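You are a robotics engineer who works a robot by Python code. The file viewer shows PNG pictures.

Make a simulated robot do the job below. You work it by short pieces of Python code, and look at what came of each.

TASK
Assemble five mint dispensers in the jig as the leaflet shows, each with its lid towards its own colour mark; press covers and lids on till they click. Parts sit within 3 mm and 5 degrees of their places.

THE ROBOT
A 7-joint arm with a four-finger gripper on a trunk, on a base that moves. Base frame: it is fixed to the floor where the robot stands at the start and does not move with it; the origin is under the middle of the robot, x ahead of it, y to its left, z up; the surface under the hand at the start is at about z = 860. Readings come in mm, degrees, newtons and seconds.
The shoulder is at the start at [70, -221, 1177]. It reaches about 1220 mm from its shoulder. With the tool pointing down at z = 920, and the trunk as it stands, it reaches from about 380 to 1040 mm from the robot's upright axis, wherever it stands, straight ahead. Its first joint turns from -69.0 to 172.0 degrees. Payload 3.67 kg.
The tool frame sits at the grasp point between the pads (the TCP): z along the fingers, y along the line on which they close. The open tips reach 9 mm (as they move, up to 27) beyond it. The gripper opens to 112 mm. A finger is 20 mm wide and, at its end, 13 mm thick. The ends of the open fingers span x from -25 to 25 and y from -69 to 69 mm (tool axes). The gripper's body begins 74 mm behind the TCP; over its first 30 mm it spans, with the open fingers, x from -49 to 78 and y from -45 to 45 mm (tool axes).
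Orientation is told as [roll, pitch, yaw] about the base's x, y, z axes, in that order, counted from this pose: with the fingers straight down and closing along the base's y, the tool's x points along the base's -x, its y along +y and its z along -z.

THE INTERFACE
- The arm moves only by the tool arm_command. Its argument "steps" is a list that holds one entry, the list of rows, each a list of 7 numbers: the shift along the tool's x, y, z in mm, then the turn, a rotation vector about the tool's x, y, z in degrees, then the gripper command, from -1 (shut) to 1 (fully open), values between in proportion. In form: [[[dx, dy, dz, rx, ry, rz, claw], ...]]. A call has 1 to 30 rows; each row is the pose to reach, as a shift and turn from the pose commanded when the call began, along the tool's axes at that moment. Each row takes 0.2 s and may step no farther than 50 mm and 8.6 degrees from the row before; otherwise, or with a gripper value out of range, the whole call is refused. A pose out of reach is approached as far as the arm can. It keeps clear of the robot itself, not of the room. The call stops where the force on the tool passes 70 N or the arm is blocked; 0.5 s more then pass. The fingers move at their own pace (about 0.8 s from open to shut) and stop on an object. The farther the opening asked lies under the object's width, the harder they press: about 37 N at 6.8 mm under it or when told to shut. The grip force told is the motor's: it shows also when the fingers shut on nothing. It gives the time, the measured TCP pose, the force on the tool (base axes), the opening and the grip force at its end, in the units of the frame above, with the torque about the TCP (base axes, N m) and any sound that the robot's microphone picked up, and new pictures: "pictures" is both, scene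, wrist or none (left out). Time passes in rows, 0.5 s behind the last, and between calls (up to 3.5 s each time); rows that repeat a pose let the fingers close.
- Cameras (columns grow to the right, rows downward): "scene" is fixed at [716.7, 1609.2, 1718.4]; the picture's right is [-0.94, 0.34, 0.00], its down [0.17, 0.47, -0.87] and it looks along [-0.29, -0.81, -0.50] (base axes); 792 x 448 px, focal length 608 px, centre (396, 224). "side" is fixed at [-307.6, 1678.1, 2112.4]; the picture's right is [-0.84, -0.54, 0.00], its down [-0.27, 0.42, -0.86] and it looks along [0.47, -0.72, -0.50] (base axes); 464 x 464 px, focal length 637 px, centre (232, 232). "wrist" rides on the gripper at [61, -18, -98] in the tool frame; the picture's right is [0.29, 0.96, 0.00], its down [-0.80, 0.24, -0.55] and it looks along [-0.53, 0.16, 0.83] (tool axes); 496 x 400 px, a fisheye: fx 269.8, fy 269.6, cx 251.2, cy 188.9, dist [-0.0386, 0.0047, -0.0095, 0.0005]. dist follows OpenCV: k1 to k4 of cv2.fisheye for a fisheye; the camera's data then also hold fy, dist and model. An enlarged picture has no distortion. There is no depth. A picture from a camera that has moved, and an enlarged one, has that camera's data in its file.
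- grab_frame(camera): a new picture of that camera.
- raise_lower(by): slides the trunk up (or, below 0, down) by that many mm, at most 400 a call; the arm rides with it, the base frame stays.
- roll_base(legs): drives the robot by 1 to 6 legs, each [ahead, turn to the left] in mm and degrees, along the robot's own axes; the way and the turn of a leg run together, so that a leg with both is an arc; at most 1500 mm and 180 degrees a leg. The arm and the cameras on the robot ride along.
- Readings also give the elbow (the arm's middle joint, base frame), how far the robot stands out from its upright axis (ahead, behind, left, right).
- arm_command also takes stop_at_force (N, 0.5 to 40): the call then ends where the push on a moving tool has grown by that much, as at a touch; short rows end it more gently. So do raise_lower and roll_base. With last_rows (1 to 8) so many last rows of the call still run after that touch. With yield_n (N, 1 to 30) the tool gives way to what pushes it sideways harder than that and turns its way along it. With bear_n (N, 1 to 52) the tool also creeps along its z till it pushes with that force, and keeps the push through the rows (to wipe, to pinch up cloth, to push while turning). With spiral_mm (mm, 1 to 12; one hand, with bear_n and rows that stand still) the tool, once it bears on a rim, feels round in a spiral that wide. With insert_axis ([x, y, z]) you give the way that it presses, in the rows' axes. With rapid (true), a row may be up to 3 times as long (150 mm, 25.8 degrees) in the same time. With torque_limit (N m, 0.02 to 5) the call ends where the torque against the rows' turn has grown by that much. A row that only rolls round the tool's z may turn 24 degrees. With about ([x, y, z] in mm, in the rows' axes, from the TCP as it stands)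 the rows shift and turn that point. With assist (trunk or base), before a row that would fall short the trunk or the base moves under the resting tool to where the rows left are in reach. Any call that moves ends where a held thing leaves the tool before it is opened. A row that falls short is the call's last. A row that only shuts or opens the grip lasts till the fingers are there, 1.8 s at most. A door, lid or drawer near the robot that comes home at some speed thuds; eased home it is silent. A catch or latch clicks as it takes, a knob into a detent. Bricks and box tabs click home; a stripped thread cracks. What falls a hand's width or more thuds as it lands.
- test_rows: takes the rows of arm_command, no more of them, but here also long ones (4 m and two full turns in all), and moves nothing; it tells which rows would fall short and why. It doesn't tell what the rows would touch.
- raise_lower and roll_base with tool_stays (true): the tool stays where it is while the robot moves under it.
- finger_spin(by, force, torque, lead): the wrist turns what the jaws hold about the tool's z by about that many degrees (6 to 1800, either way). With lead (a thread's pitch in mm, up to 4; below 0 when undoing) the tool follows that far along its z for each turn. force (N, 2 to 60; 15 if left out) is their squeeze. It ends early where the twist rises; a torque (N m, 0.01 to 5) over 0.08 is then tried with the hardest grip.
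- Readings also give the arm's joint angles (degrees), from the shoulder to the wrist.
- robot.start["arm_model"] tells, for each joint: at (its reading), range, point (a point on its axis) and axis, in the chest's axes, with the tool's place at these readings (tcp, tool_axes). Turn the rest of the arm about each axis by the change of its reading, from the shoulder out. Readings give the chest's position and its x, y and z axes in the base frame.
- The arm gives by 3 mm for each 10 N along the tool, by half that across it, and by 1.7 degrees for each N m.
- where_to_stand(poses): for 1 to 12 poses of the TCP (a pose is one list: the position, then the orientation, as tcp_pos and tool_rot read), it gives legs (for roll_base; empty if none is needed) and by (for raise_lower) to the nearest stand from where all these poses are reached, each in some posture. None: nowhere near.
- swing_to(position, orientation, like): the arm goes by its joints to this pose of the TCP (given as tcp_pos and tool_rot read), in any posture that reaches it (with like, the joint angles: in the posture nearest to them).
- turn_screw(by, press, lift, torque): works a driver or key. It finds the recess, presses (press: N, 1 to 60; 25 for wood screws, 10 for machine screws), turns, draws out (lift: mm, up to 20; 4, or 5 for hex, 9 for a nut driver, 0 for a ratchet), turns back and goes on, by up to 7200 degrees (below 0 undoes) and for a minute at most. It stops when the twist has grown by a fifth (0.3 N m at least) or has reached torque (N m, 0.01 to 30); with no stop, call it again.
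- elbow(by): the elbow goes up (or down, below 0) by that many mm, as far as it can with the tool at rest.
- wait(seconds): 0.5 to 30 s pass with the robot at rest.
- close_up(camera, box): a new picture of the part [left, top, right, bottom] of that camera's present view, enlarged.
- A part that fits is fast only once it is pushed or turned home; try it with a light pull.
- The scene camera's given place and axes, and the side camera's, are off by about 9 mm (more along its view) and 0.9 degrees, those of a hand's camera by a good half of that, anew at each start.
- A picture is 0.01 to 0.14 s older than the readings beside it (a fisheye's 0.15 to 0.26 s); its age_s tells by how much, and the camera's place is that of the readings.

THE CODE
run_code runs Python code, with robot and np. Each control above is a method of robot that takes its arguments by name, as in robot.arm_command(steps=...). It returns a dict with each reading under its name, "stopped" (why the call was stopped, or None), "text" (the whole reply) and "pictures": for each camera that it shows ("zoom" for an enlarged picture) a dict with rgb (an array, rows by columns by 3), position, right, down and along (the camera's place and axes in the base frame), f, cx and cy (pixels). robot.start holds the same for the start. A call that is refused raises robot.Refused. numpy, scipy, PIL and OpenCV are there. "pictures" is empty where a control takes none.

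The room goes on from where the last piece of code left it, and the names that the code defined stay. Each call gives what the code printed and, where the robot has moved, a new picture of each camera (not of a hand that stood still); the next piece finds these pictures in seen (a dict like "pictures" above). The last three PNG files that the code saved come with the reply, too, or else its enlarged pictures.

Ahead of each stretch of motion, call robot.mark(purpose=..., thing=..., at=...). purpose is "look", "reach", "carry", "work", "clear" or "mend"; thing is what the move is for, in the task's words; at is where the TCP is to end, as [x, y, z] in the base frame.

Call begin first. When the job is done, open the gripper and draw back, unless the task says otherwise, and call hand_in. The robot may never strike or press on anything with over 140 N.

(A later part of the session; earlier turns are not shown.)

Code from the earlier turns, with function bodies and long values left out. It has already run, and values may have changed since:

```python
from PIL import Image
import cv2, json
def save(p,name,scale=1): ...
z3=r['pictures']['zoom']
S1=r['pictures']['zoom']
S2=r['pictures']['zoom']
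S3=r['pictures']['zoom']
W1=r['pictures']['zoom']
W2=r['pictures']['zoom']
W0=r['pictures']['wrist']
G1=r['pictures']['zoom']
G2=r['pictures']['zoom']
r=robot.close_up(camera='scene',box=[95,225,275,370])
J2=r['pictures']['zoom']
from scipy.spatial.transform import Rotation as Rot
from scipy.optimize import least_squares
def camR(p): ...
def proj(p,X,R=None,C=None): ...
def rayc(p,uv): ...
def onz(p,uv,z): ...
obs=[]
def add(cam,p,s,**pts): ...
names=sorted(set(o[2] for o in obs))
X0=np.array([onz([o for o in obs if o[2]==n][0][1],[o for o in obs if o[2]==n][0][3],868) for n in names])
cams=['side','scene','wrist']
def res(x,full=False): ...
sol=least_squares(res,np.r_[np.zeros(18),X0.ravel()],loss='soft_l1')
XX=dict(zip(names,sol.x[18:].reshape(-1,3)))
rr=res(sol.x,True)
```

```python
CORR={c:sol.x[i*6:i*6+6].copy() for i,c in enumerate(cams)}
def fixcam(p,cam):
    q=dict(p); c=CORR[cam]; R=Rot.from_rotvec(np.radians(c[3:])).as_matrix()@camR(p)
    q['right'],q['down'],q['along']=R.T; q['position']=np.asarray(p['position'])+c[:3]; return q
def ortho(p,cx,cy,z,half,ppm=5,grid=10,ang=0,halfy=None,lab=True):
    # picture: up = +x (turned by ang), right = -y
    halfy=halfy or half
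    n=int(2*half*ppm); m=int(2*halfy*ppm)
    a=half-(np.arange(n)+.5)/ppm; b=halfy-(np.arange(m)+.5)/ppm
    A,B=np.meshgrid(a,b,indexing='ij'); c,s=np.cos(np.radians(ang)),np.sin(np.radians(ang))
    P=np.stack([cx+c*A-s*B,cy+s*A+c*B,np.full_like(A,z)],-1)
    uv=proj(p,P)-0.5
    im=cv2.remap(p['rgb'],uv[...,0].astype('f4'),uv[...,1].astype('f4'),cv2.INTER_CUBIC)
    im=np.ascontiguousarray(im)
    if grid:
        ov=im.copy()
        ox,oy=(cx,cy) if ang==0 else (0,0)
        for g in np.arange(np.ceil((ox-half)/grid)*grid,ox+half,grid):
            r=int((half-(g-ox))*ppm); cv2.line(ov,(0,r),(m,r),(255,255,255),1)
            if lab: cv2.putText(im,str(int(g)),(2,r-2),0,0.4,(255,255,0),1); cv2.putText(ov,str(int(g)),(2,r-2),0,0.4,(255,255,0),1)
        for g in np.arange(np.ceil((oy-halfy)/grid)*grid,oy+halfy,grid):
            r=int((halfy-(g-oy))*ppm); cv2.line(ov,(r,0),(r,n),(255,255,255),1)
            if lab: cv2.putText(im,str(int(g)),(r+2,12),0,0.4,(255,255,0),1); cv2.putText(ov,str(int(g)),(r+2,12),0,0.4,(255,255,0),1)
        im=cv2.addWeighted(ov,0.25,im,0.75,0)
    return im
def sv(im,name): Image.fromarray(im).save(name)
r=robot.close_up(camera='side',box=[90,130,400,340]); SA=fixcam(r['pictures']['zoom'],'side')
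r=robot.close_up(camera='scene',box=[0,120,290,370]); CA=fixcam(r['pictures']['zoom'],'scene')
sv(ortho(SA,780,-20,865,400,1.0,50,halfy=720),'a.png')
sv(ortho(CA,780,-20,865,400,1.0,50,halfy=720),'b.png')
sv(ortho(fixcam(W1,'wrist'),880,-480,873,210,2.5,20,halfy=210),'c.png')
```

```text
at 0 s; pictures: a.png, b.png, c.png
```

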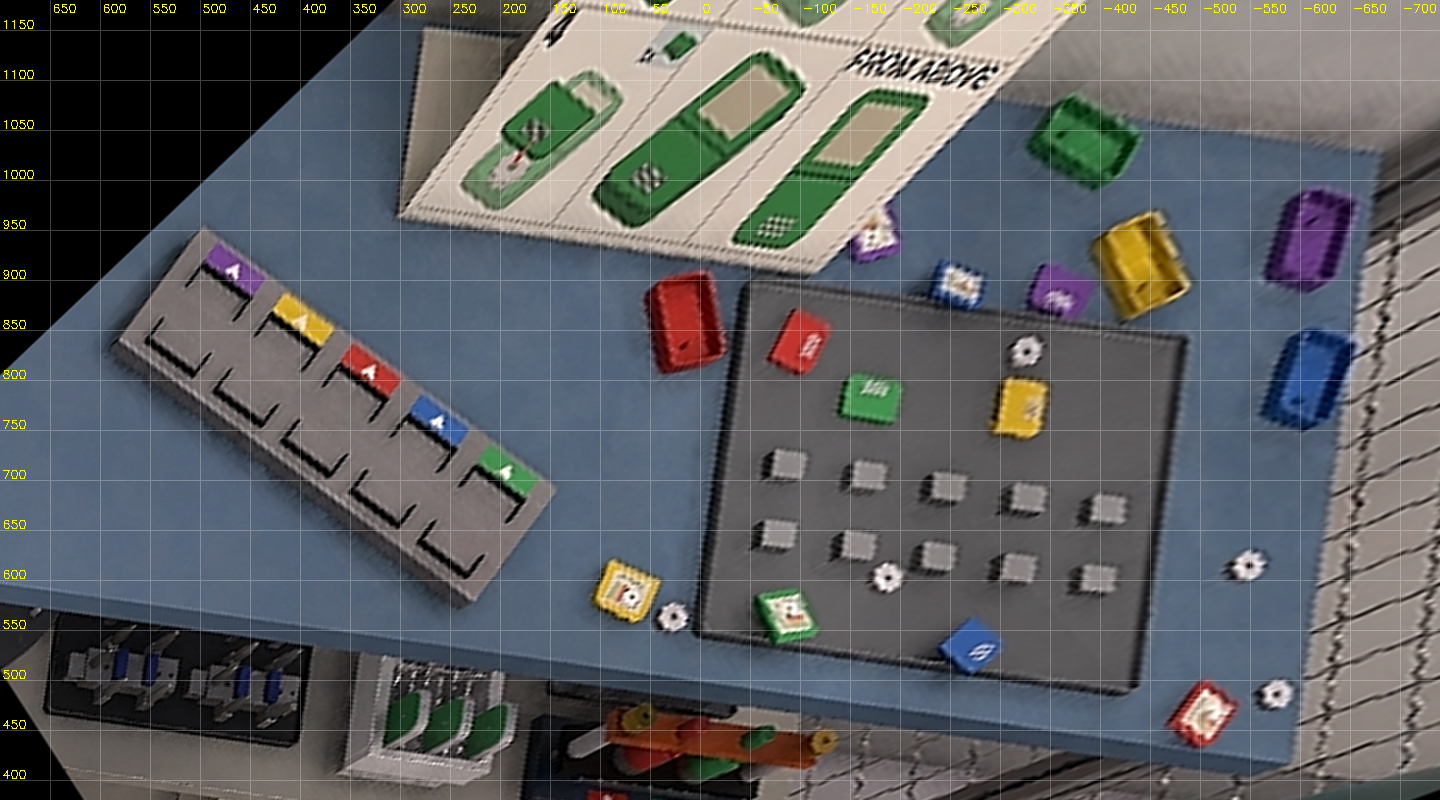

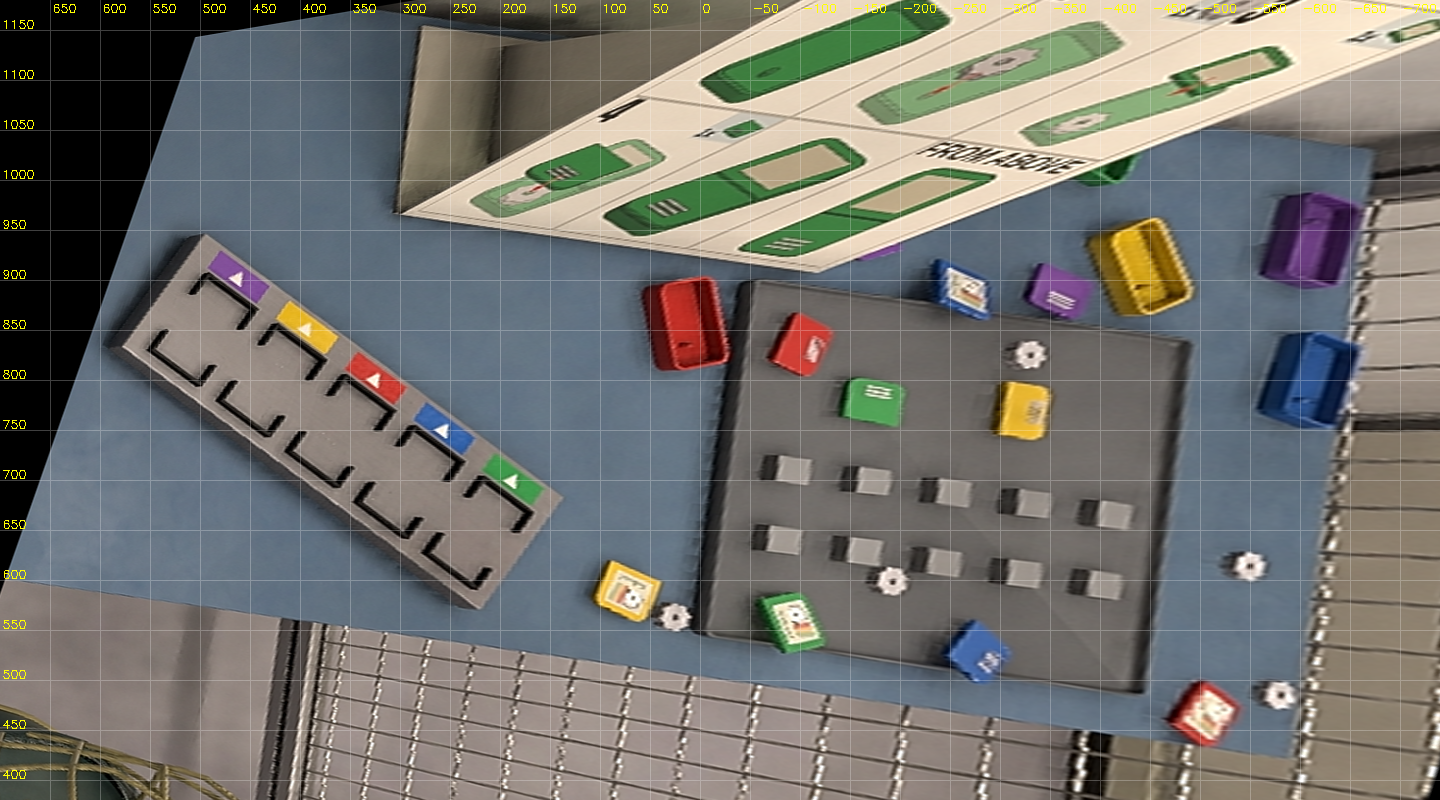

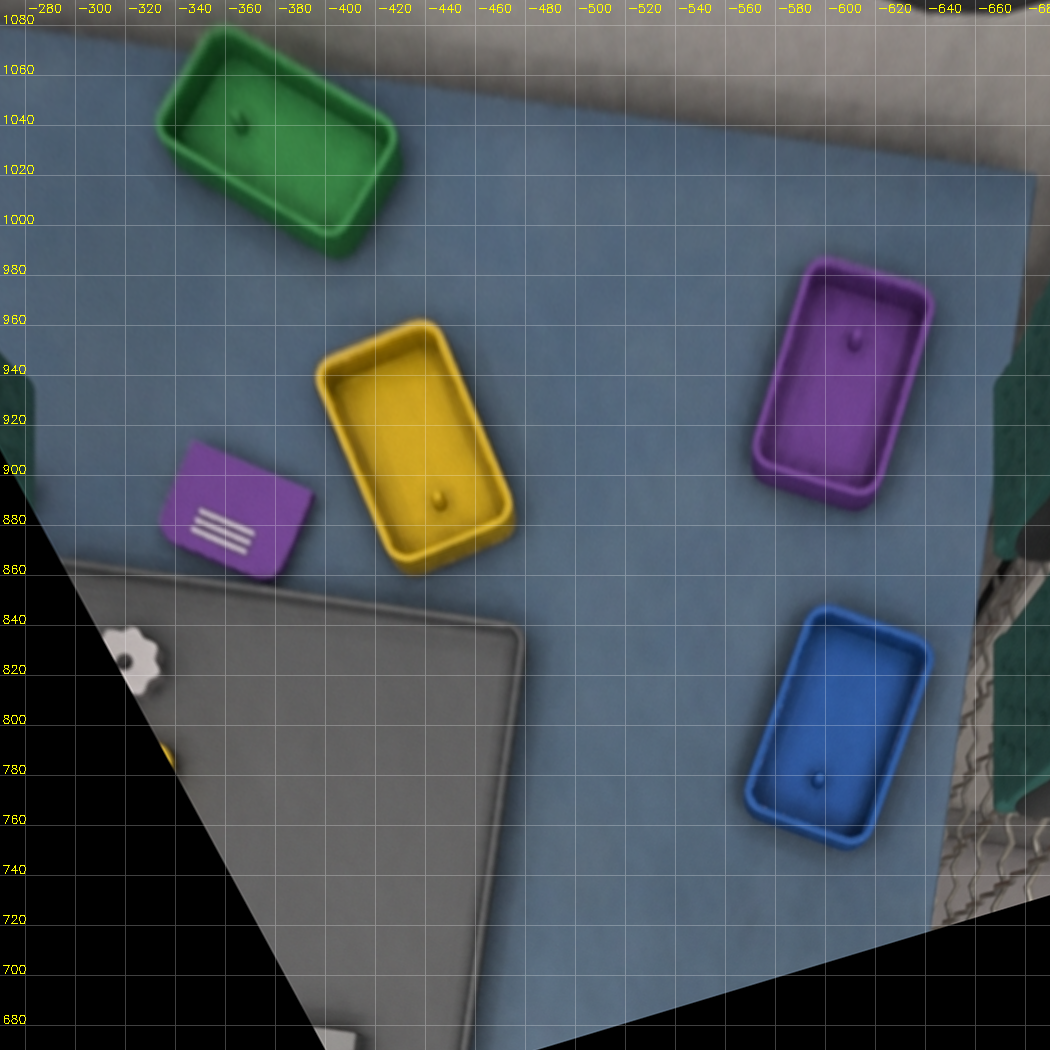

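```python
NOM={k:robot.start['pictures'][k] for k in ['side','scene','wrist']}
def zoom_fixed(cam,X,half=39):
    uv=proj(fixcam(NOM[cam],cam),np.array(X,float))
    hx=half*(792/448 if cam=='scene' else 1)
    r=robot.close_up(camera=cam,box=[int(round(uv[0]-hx)),int(round(uv[1]-half)),int(round(uv[0]+hx)),int(round(uv[1]+half))])
    return fixcam(r['pictures']['zoom'],cam)
r=robot.close_up(camera='wrist',box=[140,80,223,163]); WB=fixcam(r['pictures']['zoom'],'wrist'); print(WB['f'])
r=robot.close_up(camera='wrist',box=[215,0,290,50]); WW=fixcam(r['pictures']['zoom'],'wrist'); print(WW['f'])
a=ortho(WB,799,-604,873,55,9,10,ang=163,halfy=40); b=ortho(WW,613.5,-547,866.3,55,9,10,halfy=25)
sv(np.hstack([a,b]),'a.png')
p=zoom_fixed('scene',[700,0,865],37); print(p['f']); save(p,'b.png',2)
p2=zoom_fixed('scene',[500,-530,865],18); print(p2['f']); save(p2,'c.png',1.5)
```

```text
1348.6
1426.4
3679.5
7563.5
at 0 s; pictures: a.png, b.png, c.png
```

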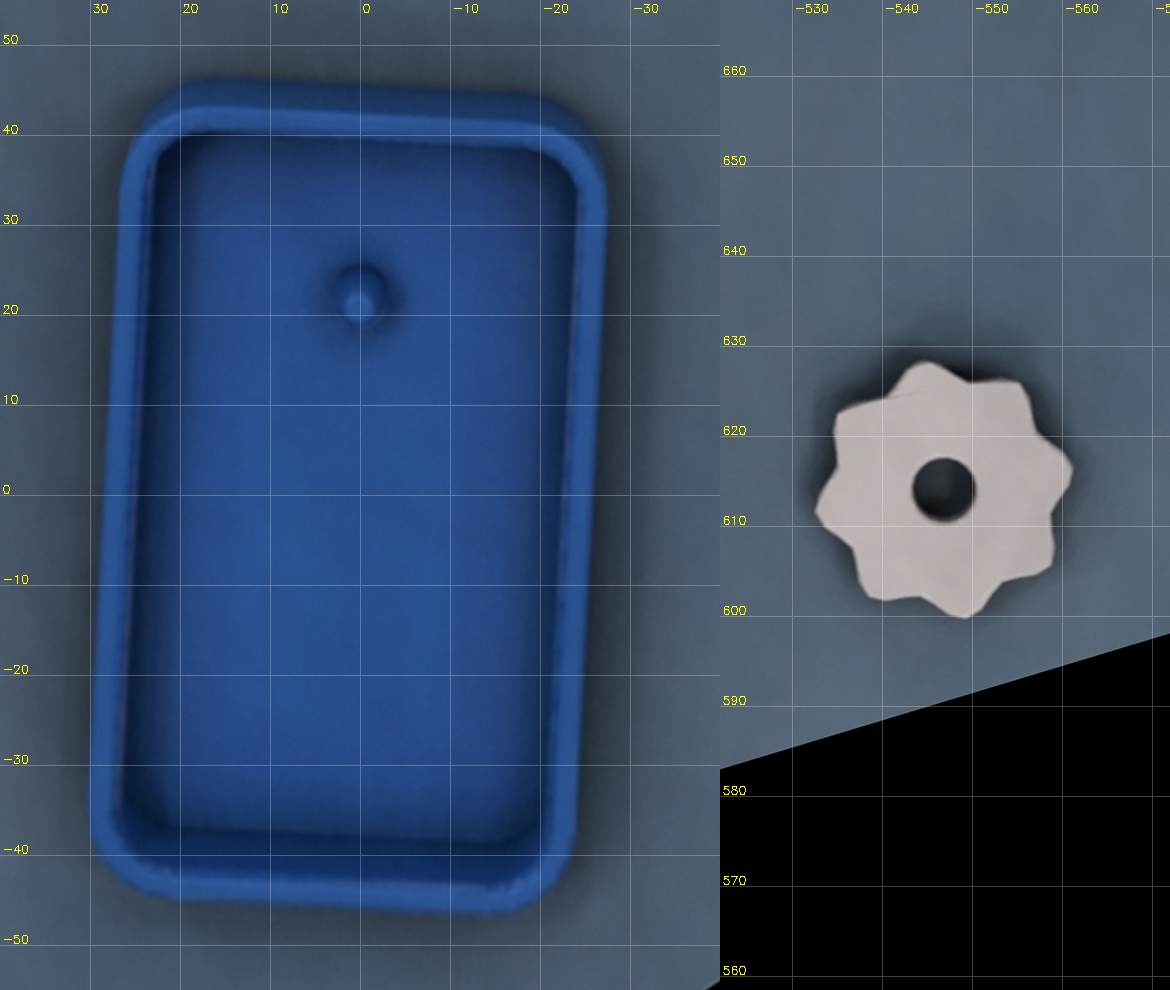

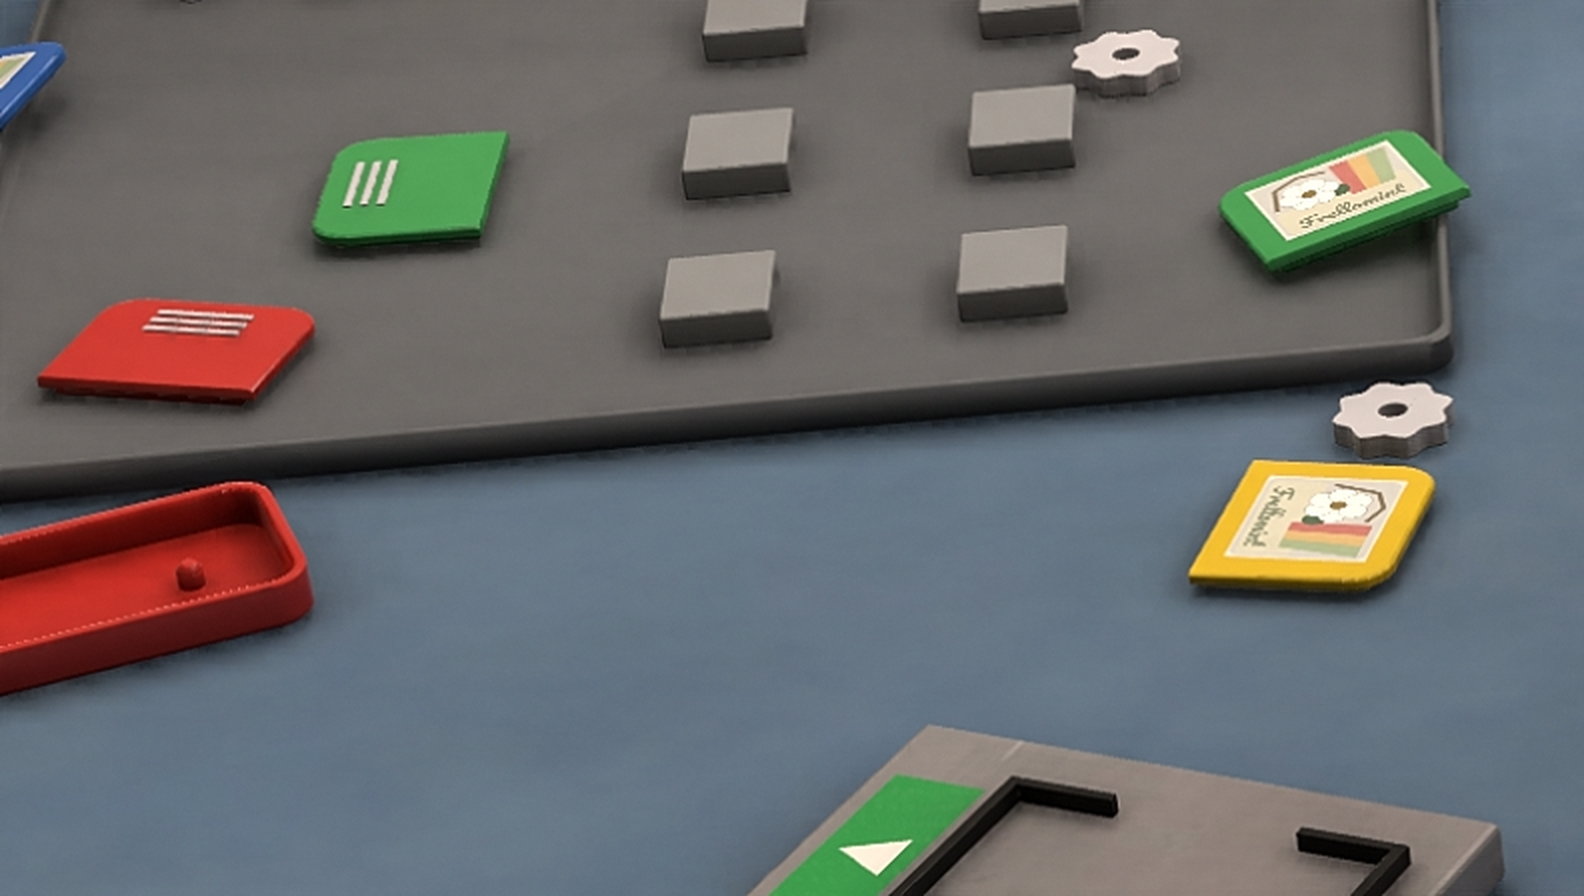

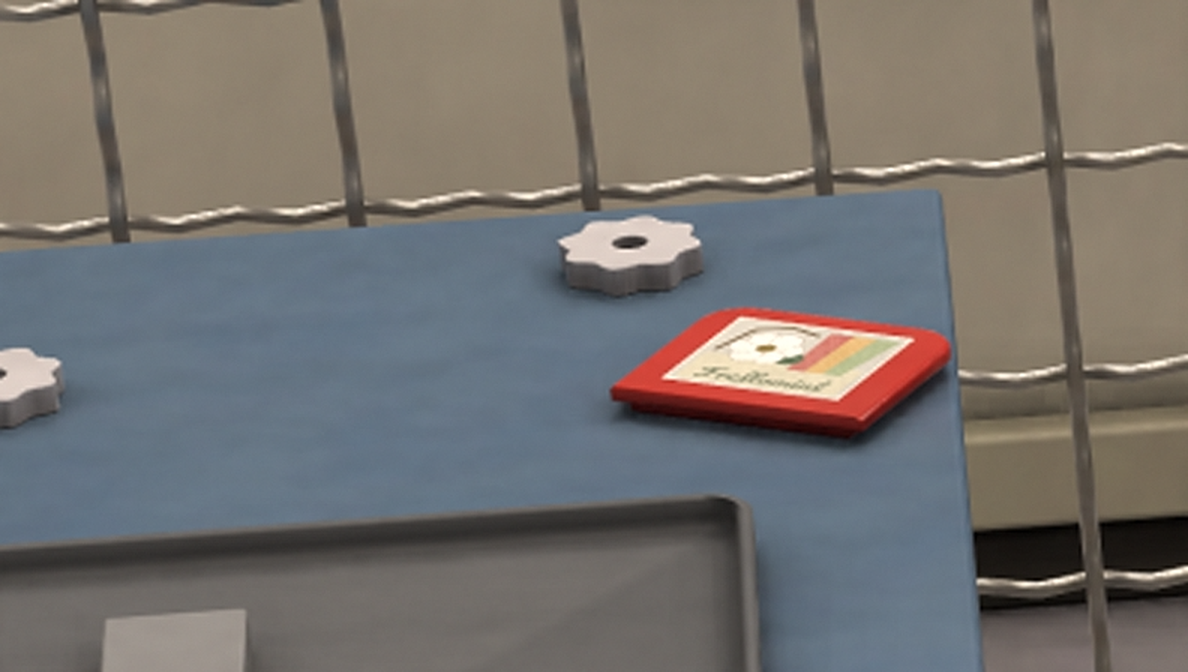

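```python
r=robot.close_up(camera='scene',box=[0,0,400,320]); C4=fixcam(r['pictures']['zoom'],'scene'); save(C4,'a.png',2)
r=robot.close_up(camera='wrist',box=[0,20,300,320]); W4=fixcam(r['pictures']['zoom'],'wrist'); save(W4,'b.png',2)
r=robot.grab_frame(camera='side'); S4=fixcam(r['pictures']['side'],'side'); save(S4,'c.png',2.5)
```

```text
at 0 s; pictures: a.png, b.png, c.png
```

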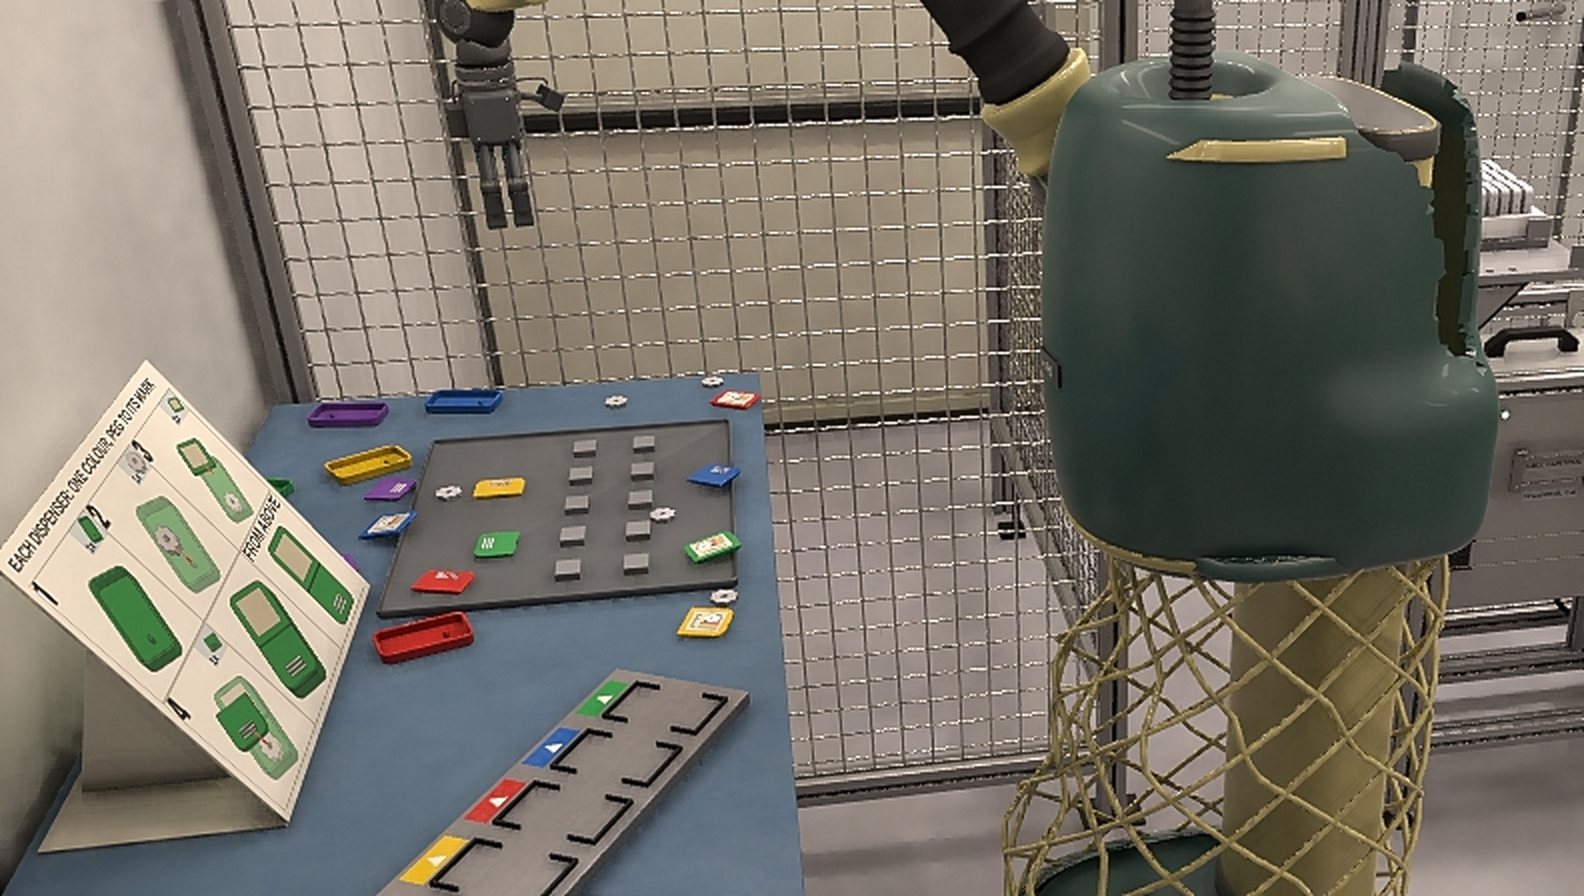

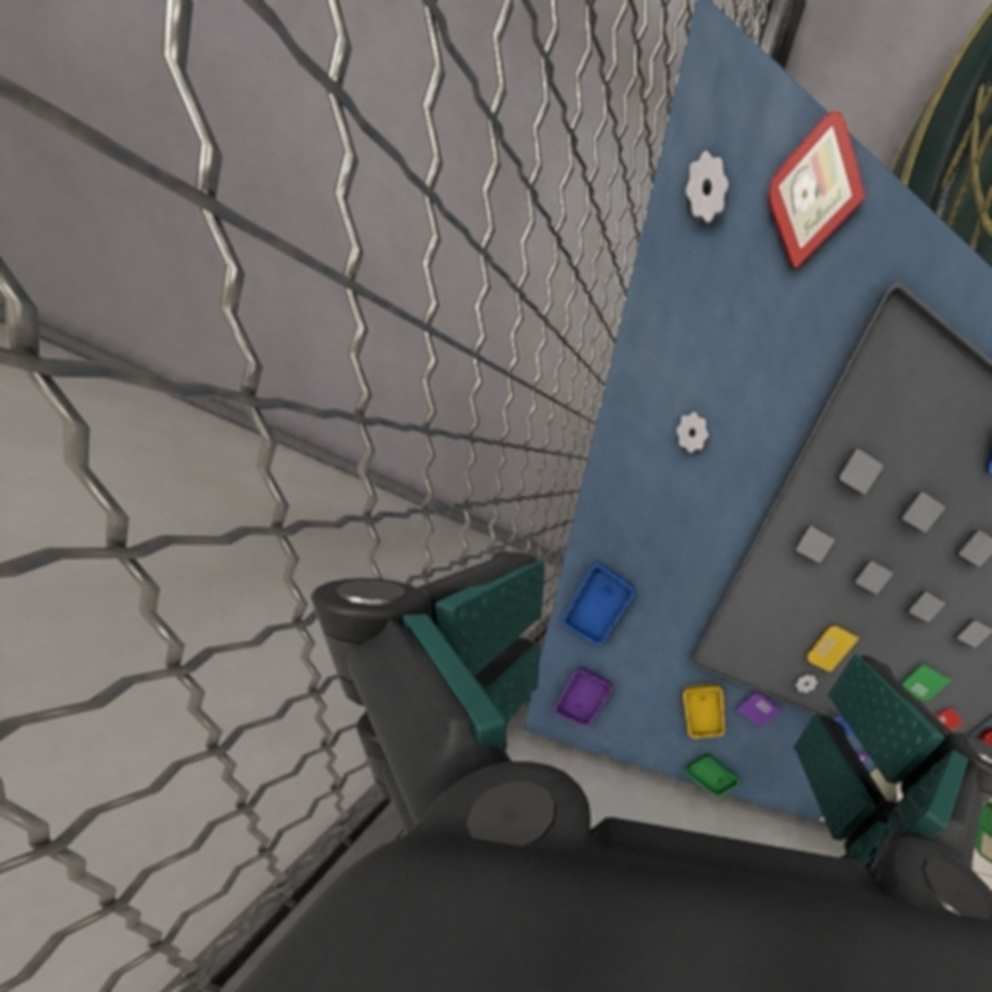

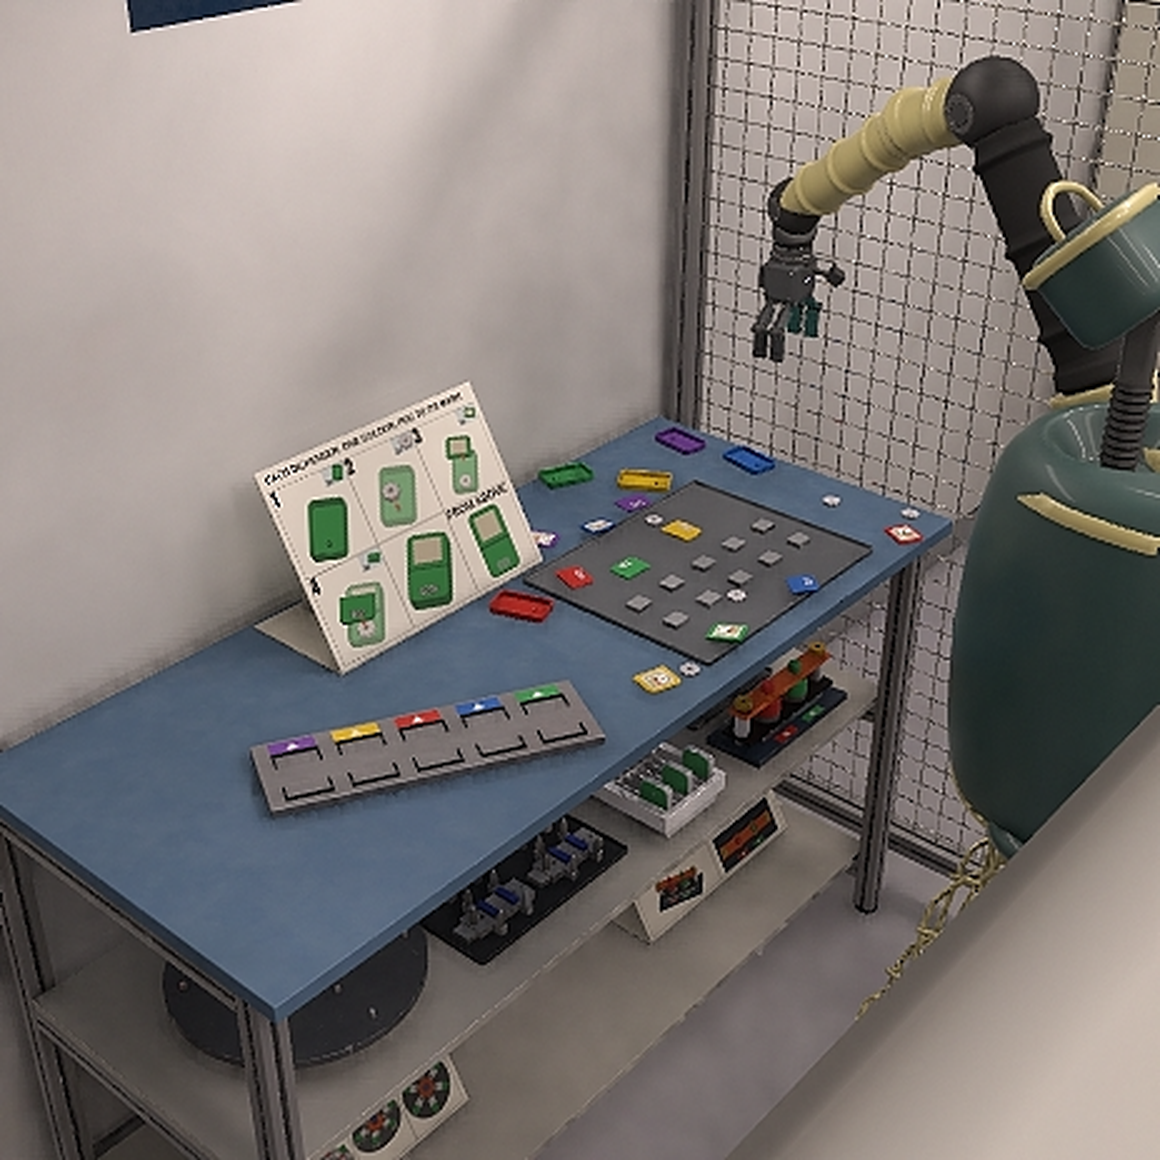

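```python
TA=np.degrees(np.arctan2(*(XX['tc_far']-XX['tc_near'])[[1,0]])); print('table angle',TA)
ex=np.array([np.cos(np.radians(TA)),np.sin(np.radians(TA)),0]); ey=np.array([-ex[1],ex[0],0]); O=XX['tc_far']
def tf(X): X=np.asarray(X)-O; return np.stack([X@ex,X@ey,X[...,2]+O[2]],-1)
print('wall foot',tf(onz(W4,np.array([(0,308),(200,397),(430,500)])/2,0)))
print('wall skirt top',[tf(onz(W4,np.array([(0,328),(200,410),(430,510)])/2,z))[:,0] for z in(0,50,100)])
def onplane(p,uv,P0,n):
    d=rayc(p,uv)@camR(p).T; C=np.asarray(p['position']); t=((P0-C)@n)/(d@n); return C+d*t[...,None]
for d in (20,50,80,110):
    A=tf(onplane(W4,np.array([(208,200),(250,398),(280,525),(352,283),(364,414),(430,327),(432,430)])/2,O-ey*d,ey))
    B=tf(onplane(C4,np.array([(1035,1),(1035,1)])/2,O-ey*d,ey))
    print(d,A[:,0],A[:,2])
def tri(*pairs):
    A=np.zeros((3,3)); b=np.zeros(3)
    for p,uv in pairs:
        d=camR(p)@rayc(p,np.array(uv,float)); M=np.eye(3)-np.outer(d,d); A+=M; b+=M@p['position']
    X=np.linalg.solve(A,b); return X,[np.round(proj(p,X)-uv,1) for p,uv in pairs]
print('leaf top right',tri((C4,(146/2,360/2)),(S4,(468/2.5,380/2.5))))
print('leaf bot right',tri((C4,(371/2,587/2)),(S4,(543/2.5,561/2.5))))
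print('leaf bot left',tri((C4,(288/2,825/2)),(S4,(342/2.5,673/2.5))))
# fence ortho from scene, plane 60 mm off the table edge
def planeview(p,P0,e1,e2,h1,h2,ppm):
    a=(np.arange(int(2*h1*ppm))+.5)/ppm-h1; b=h2-(np.arange(int(2*h2*ppm))+.5)/ppm
    B,A=np.meshgrid(b,a,indexing='ij'); P=P0+A[...,None]*e1+B[...,None]*e2
    uv=proj(p,P)-.5; return cv2.remap(p['rgb'],uv[...,0].astype('f4'),uv[...,1].astype('f4'),cv2.INTER_CUBIC)
for nm,d in (('a.png',40),('b.png',70)):
    P0=O-ey*d-ex*250; P0[2]=1020
    sv(np.vstack([planeview(p,P0,-ex,np.array([0,0,1.]),330,130,1.3) for p in (C4,S4,W4)]),nm)
```

```text
table angle -8.157811906134171
wall foot [[   18.27 -1675.66     0.  ]
 [   17.49 -1264.81     0.  ]
 [   18.39  -658.       0.  ]]
wall skirt top [array([68.31, 53.51, 50.29]), array([49.35, 35.15, 32.06]), array([30.4 , 16.79, 13.83])]
20 [-403.19 -368.39 -334.86 -403.23 -369.8  -403.55 -368.73] [1125.47 1125.51 1124.65 1090.46 1089.35 1055.19 1052.71]
50 [-403.61 -359.57 -317.14 -403.66 -361.36 -404.07 -360.  ] [1095.17 1095.22 1094.13 1050.87 1049.45 1006.23 1003.09]
80 [-404.04 -350.75 -299.42 -404.09 -352.92 -404.58 -351.27] [1064.87 1064.93 1063.61 1011.27 1009.56  957.26  953.47]
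110 [-404.46 -341.94 -281.69 -404.52 -344.47 -405.1  -342.54] [1034.57 1034.64 1033.1   971.68  969.67  908.3   903.85]
leaf top right (array([1056.77, -137.91, 1125.92]), [array([-0.4, -0.6]), array([0. , 0.3])])
leaf bot right (array([ 906.67, -115.99,  864.03]), [array([-0., -0.]), array([0., 0.])])
leaf bot left (array([967.13, 297.53, 862.36]), [array([-0.4, -0.7]), array([-0. ,  0.4])])
at 0 s; pictures: a.png, b.png
```

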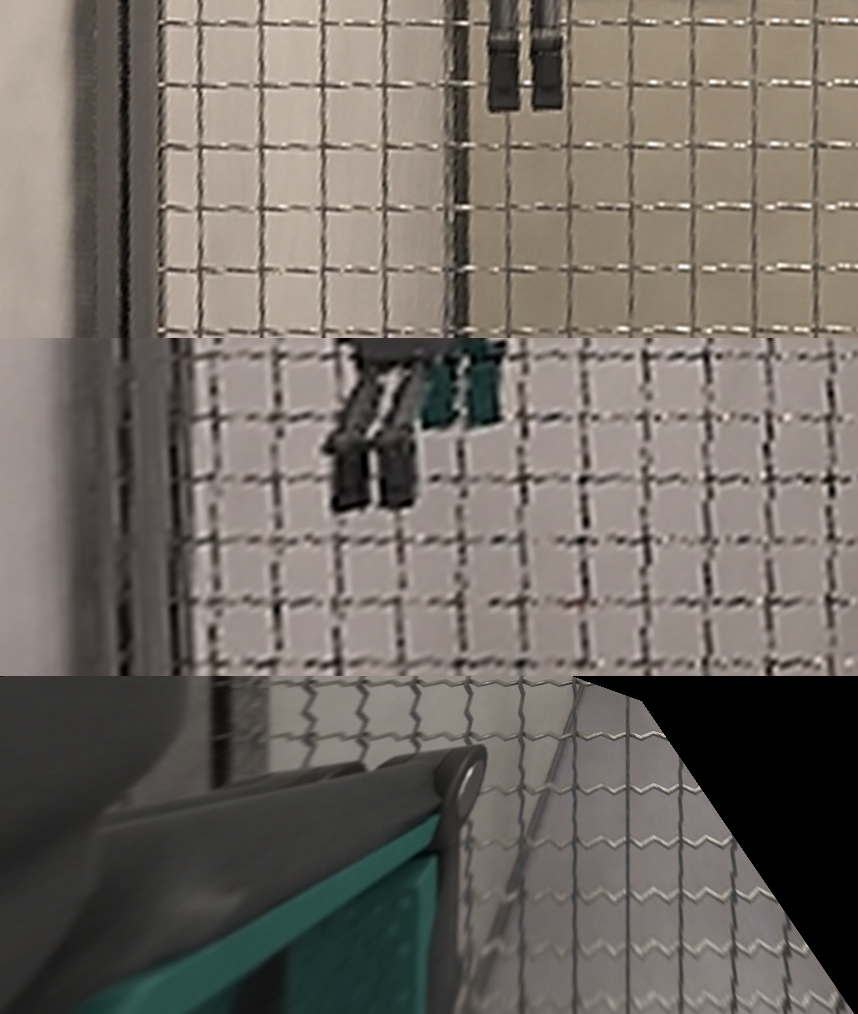

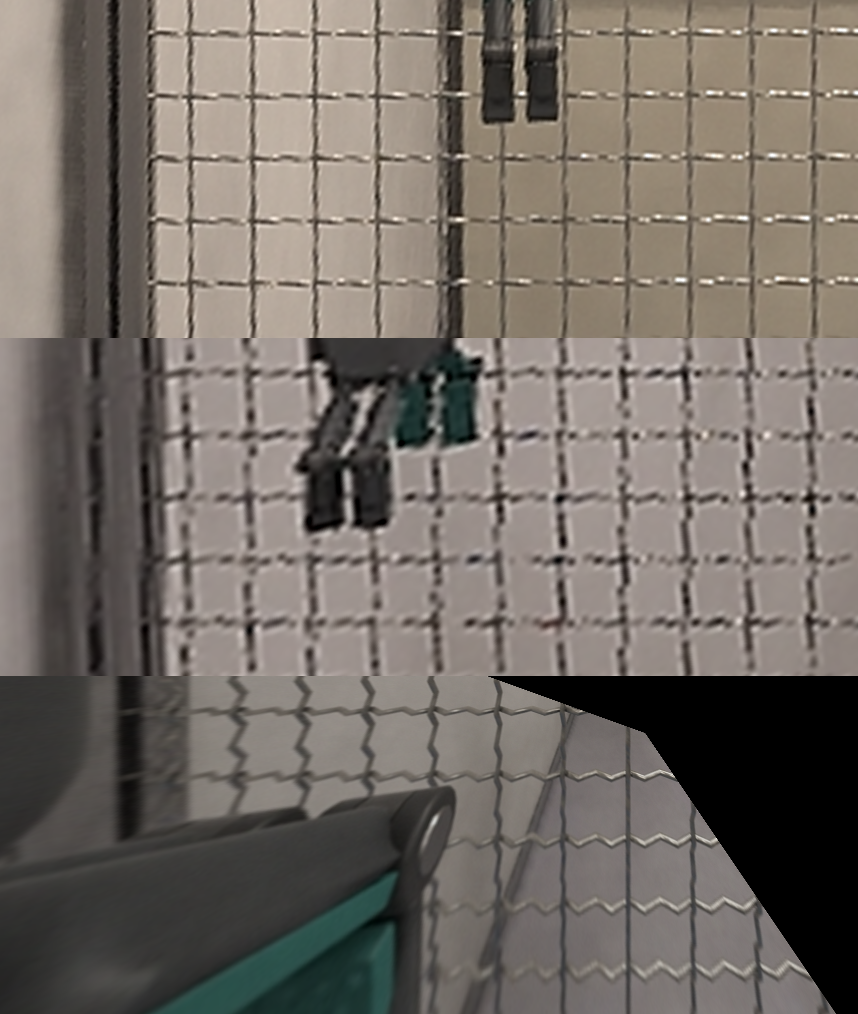

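```python
P0={'cR':(467,-503,865),'cY':(590,73,865),'cG':(565,-87,873),'cB':(893,-258,870),'cP':(948,-175,865),
    'lR':(838,-98,869),'lG':(782,-170,869),'lY':(772,-320,869),'lP':(888,-360,865),'lB':(533,-270,873)}
ZS={}; ZC={}
for k,X in P0.items():
    ZS[k]=zoom_fixed('side',X,19); ZC[k]=zoom_fixed('scene',X,18)
def sheet(keys,name):
    rows=[np.hstack([ortho(Z[k],*P0[k],42,3.6,10) for k in keys]) for Z in (ZS,ZC)]
    sv(np.vstack(rows),name)
sheet(['cR','cY','cG','cB','cP'],'a.png'); sheet(['lR','lG','lY','lP','lB'],'b.png')
sv(np.vstack([np.hstack([ZS[k]['rgb'][8:-8] for k in ('cG','cB','lB')]),np.hstack([ZC[k]['rgb'][:,164:628] for k in ('cG','cB','lB')])]),'c.png')
```

```text
at 0 s; pictures: a.png, b.png, c.png
```

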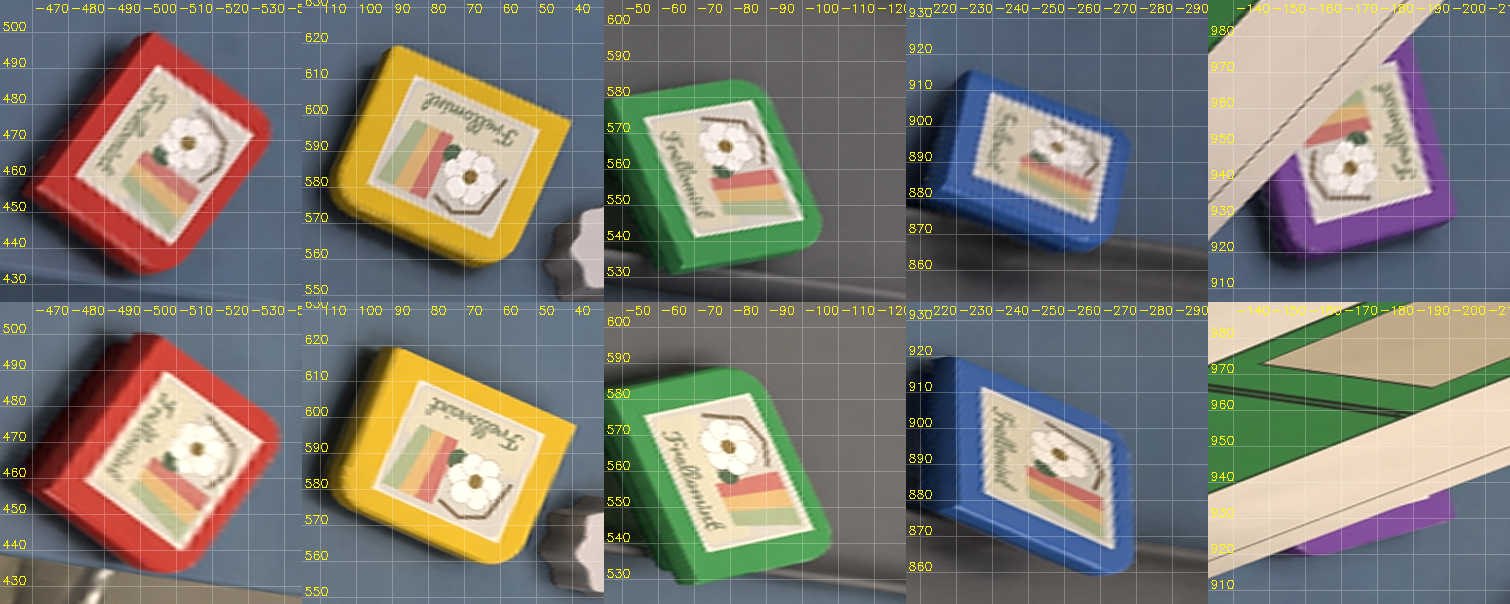

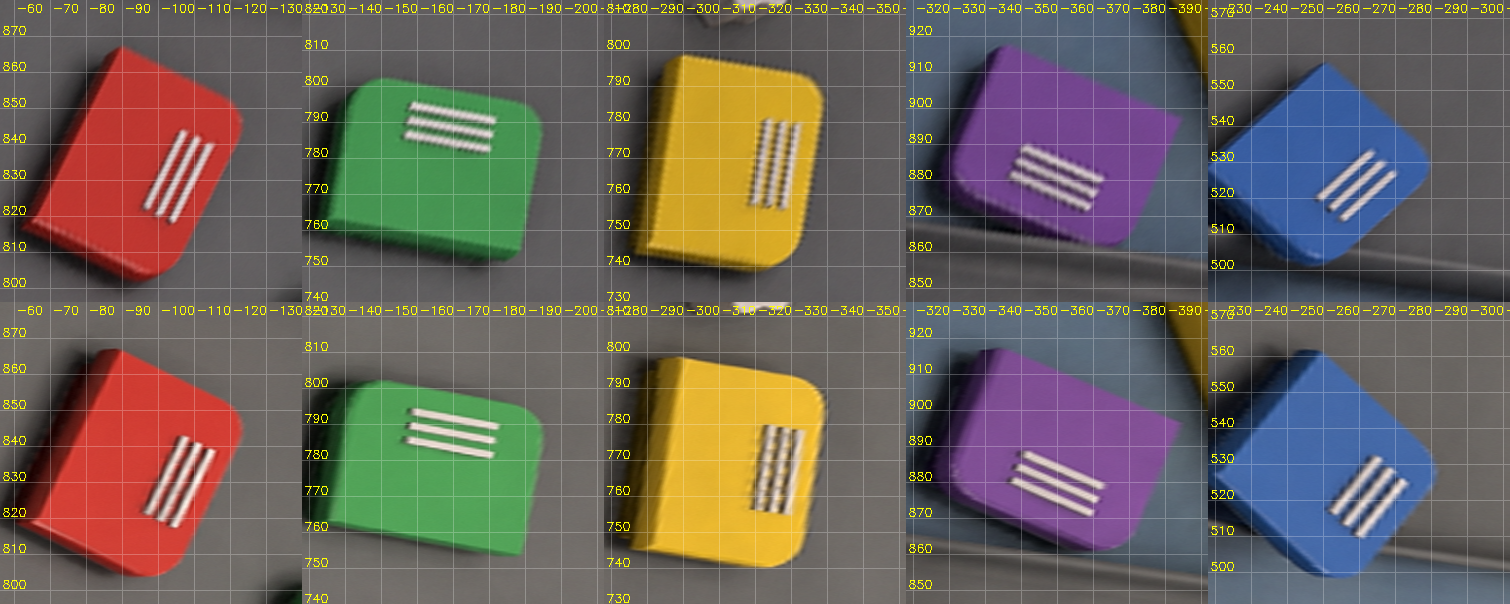

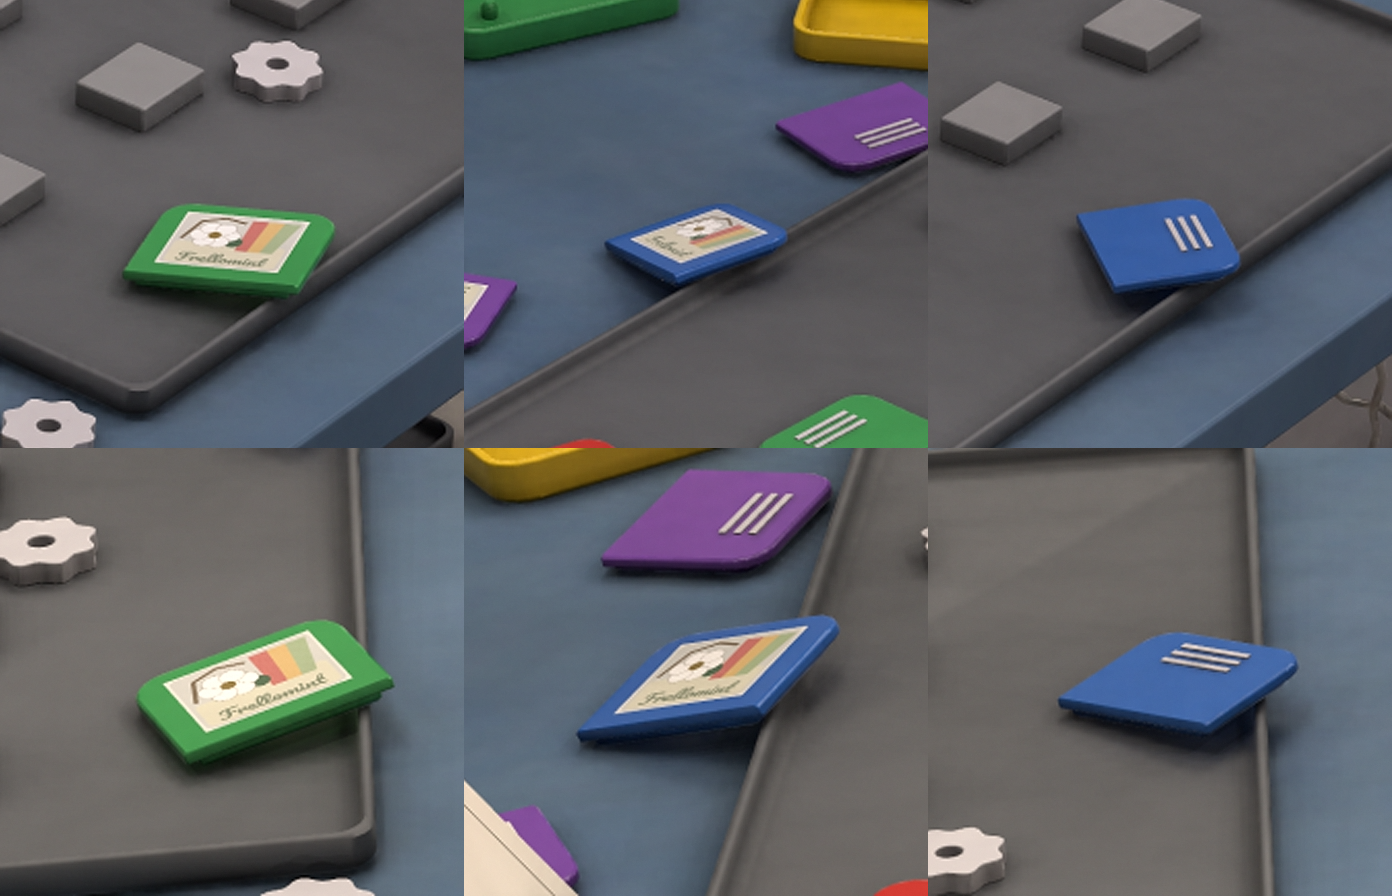

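```python
AM=robot.start['arm_model']; Q0=np.array(AM['at']); RNG=np.array(AM['range'])
R0=np.diag([-1.,1,-1])
def rpy2R(rpy): return Rot.from_euler('xyz',rpy,degrees=True).as_matrix()@R0
def R2rpy(R): return Rot.from_matrix(R@R0).as_euler('xyz',degrees=True)
def yawR(y): return rpy2R([0,0,y])
AX=np.array(AM['axis']); AX/=np.linalg.norm(AX,axis=1)[:,None]; PT=np.array(AM['point'])
def fk(q):
    R=np.eye(3); t=np.zeros(3); pts=[]; axs=[]
    for i in range(7):
        pts.append(R@PT[i]+t); axs.append(R@AX[i])
        Ri=Rot.from_rotvec(AX[i]*np.radians(q[i]-Q0[i])).as_matrix()
        t=t+R@(PT[i]-Ri@PT[i]); R=R@Ri
    return R@np.array(AM['tcp'])+t,R@np.array(AM['tool_axes']).T,np.array(pts),np.array(axs)
print('upper',np.linalg.norm(PT[3]-PT[1]),'fore',np.linalg.norm(PT[5]-PT[3]))
K={'hG':(1036,-381,58),'hP':(937,-607,-16),'hB':(799,-604,-19),'hY':(912,-435,23),'hR':(856,16,8),'nP':(865,495,-36.7),'nG':(657,218,-36.7),
   'cR':(467,-503,50),'w2':(485,-576,0),'w4':(563,28,0),'lB':(533,-270,50),'cG':(565,-87,100)}
r=robot.where_to_stand(poses=[[x,y,890,0,0,a] for x,y,a in K.values()]); print(r['text'] if isinstance(r,dict) else r)
for ah,turn in [(0,0),(0,20),(0,30),(0,40),(60,20),(60,30),(100,20),(100,30),(100,40)]:
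    t=np.radians(turn); b=np.array([ah*np.cos(t/2),ah*np.sin(t/2)])
    sh=b+np.array([70*np.cos(t)+221*np.sin(t),70*np.sin(t)-221*np.cos(t)])
    print(ah,turn,sh,{k:int(np.hypot(v[0]-sh[0],v[1]-sh[1])) for k,v in K.items()})
```

```text
upper 521.2668126784977 fore 481.38004736382663
legs: [[0.0, 26.6], [167.7, 0.0], [0.0, -11.6]]
by: 200.0
0 0 [  70. -221.] {'hG': 979, 'hP': 949, 'hB': 823, 'hY': 868, 'hR': 820, 'nP': 1069, 'nG': 733, 'cR': 486, 'w2': 546, 'w4': 552, 'lB': 465, 'cG': 512}
0 20 [ 141.36 -183.73] {'hG': 916, 'hP': 901, 'hB': 780, 'hY': 810, 'hR': 742, 'nP': 992, 'nG': 653, 'cR': 456, 'w2': 521, 'w4': 471, 'lB': 401, 'cG': 434}
0 30 [ 171.12 -156.39] {'hG': 893, 'hP': 888, 'hB': 771, 'hY': 791, 'hR': 706, 'nP': 951, 'nG': 613, 'cR': 455, 'w2': 524, 'w4': 433, 'lB': 379, 'cG': 399}
0 40 [ 195.68 -124.3 ] {'hG': 878, 'hP': 884, 'hB': 770, 'hY': 780, 'hR': 675, 'nP': 911, 'nG': 574, 'cR': 465, 'w2': 536, 'w4': 397, 'lB': 367, 'cG': 371}
60 20 [ 200.45 -173.31] {'hG': 860, 'hP': 854, 'hB': 737, 'hY': 758, 'hR': 682, 'nP': 942, 'nG': 601, 'cR': 423, 'w2': 493, 'w4': 414, 'lB': 346, 'cG': 374}
60 30 [ 229.08 -140.86] {'hG': 841, 'hP': 847, 'hB': 734, 'hY': 743, 'hR': 646, 'nP': 899, 'nG': 558, 'cR': 433, 'w2': 504, 'w4': 374, 'lB': 330, 'cG': 340}
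100 20 [ 239.85 -166.37] {'hG': 824, 'hP': 824, 'hB': 710, 'hY': 723, 'hR': 642, 'nP': 910, 'nG': 567, 'cR': 406, 'w2': 477, 'w4': 377, 'lB': 310, 'cG': 334}
100 30 [ 267.71 -130.51] {'hG': 808, 'hP': 821, 'hB': 711, 'hY': 712, 'hR': 606, 'nP': 864, 'nG': 522, 'cR': 422, 'w2': 495, 'w4': 335, 'lB': 299, 'cG': 300}
100 40 [289.65 -90.1 ] {'hG': 801, 'hP': 828, 'hB': 723, 'hY': 711, 'hR': 576, 'nP': 820, 'nG': 479, 'cR': 449, 'w2': 523, 'w4': 297, 'lB': 302, 'cG': 275}
at 0 s; pictures: scene, wrist, side
```

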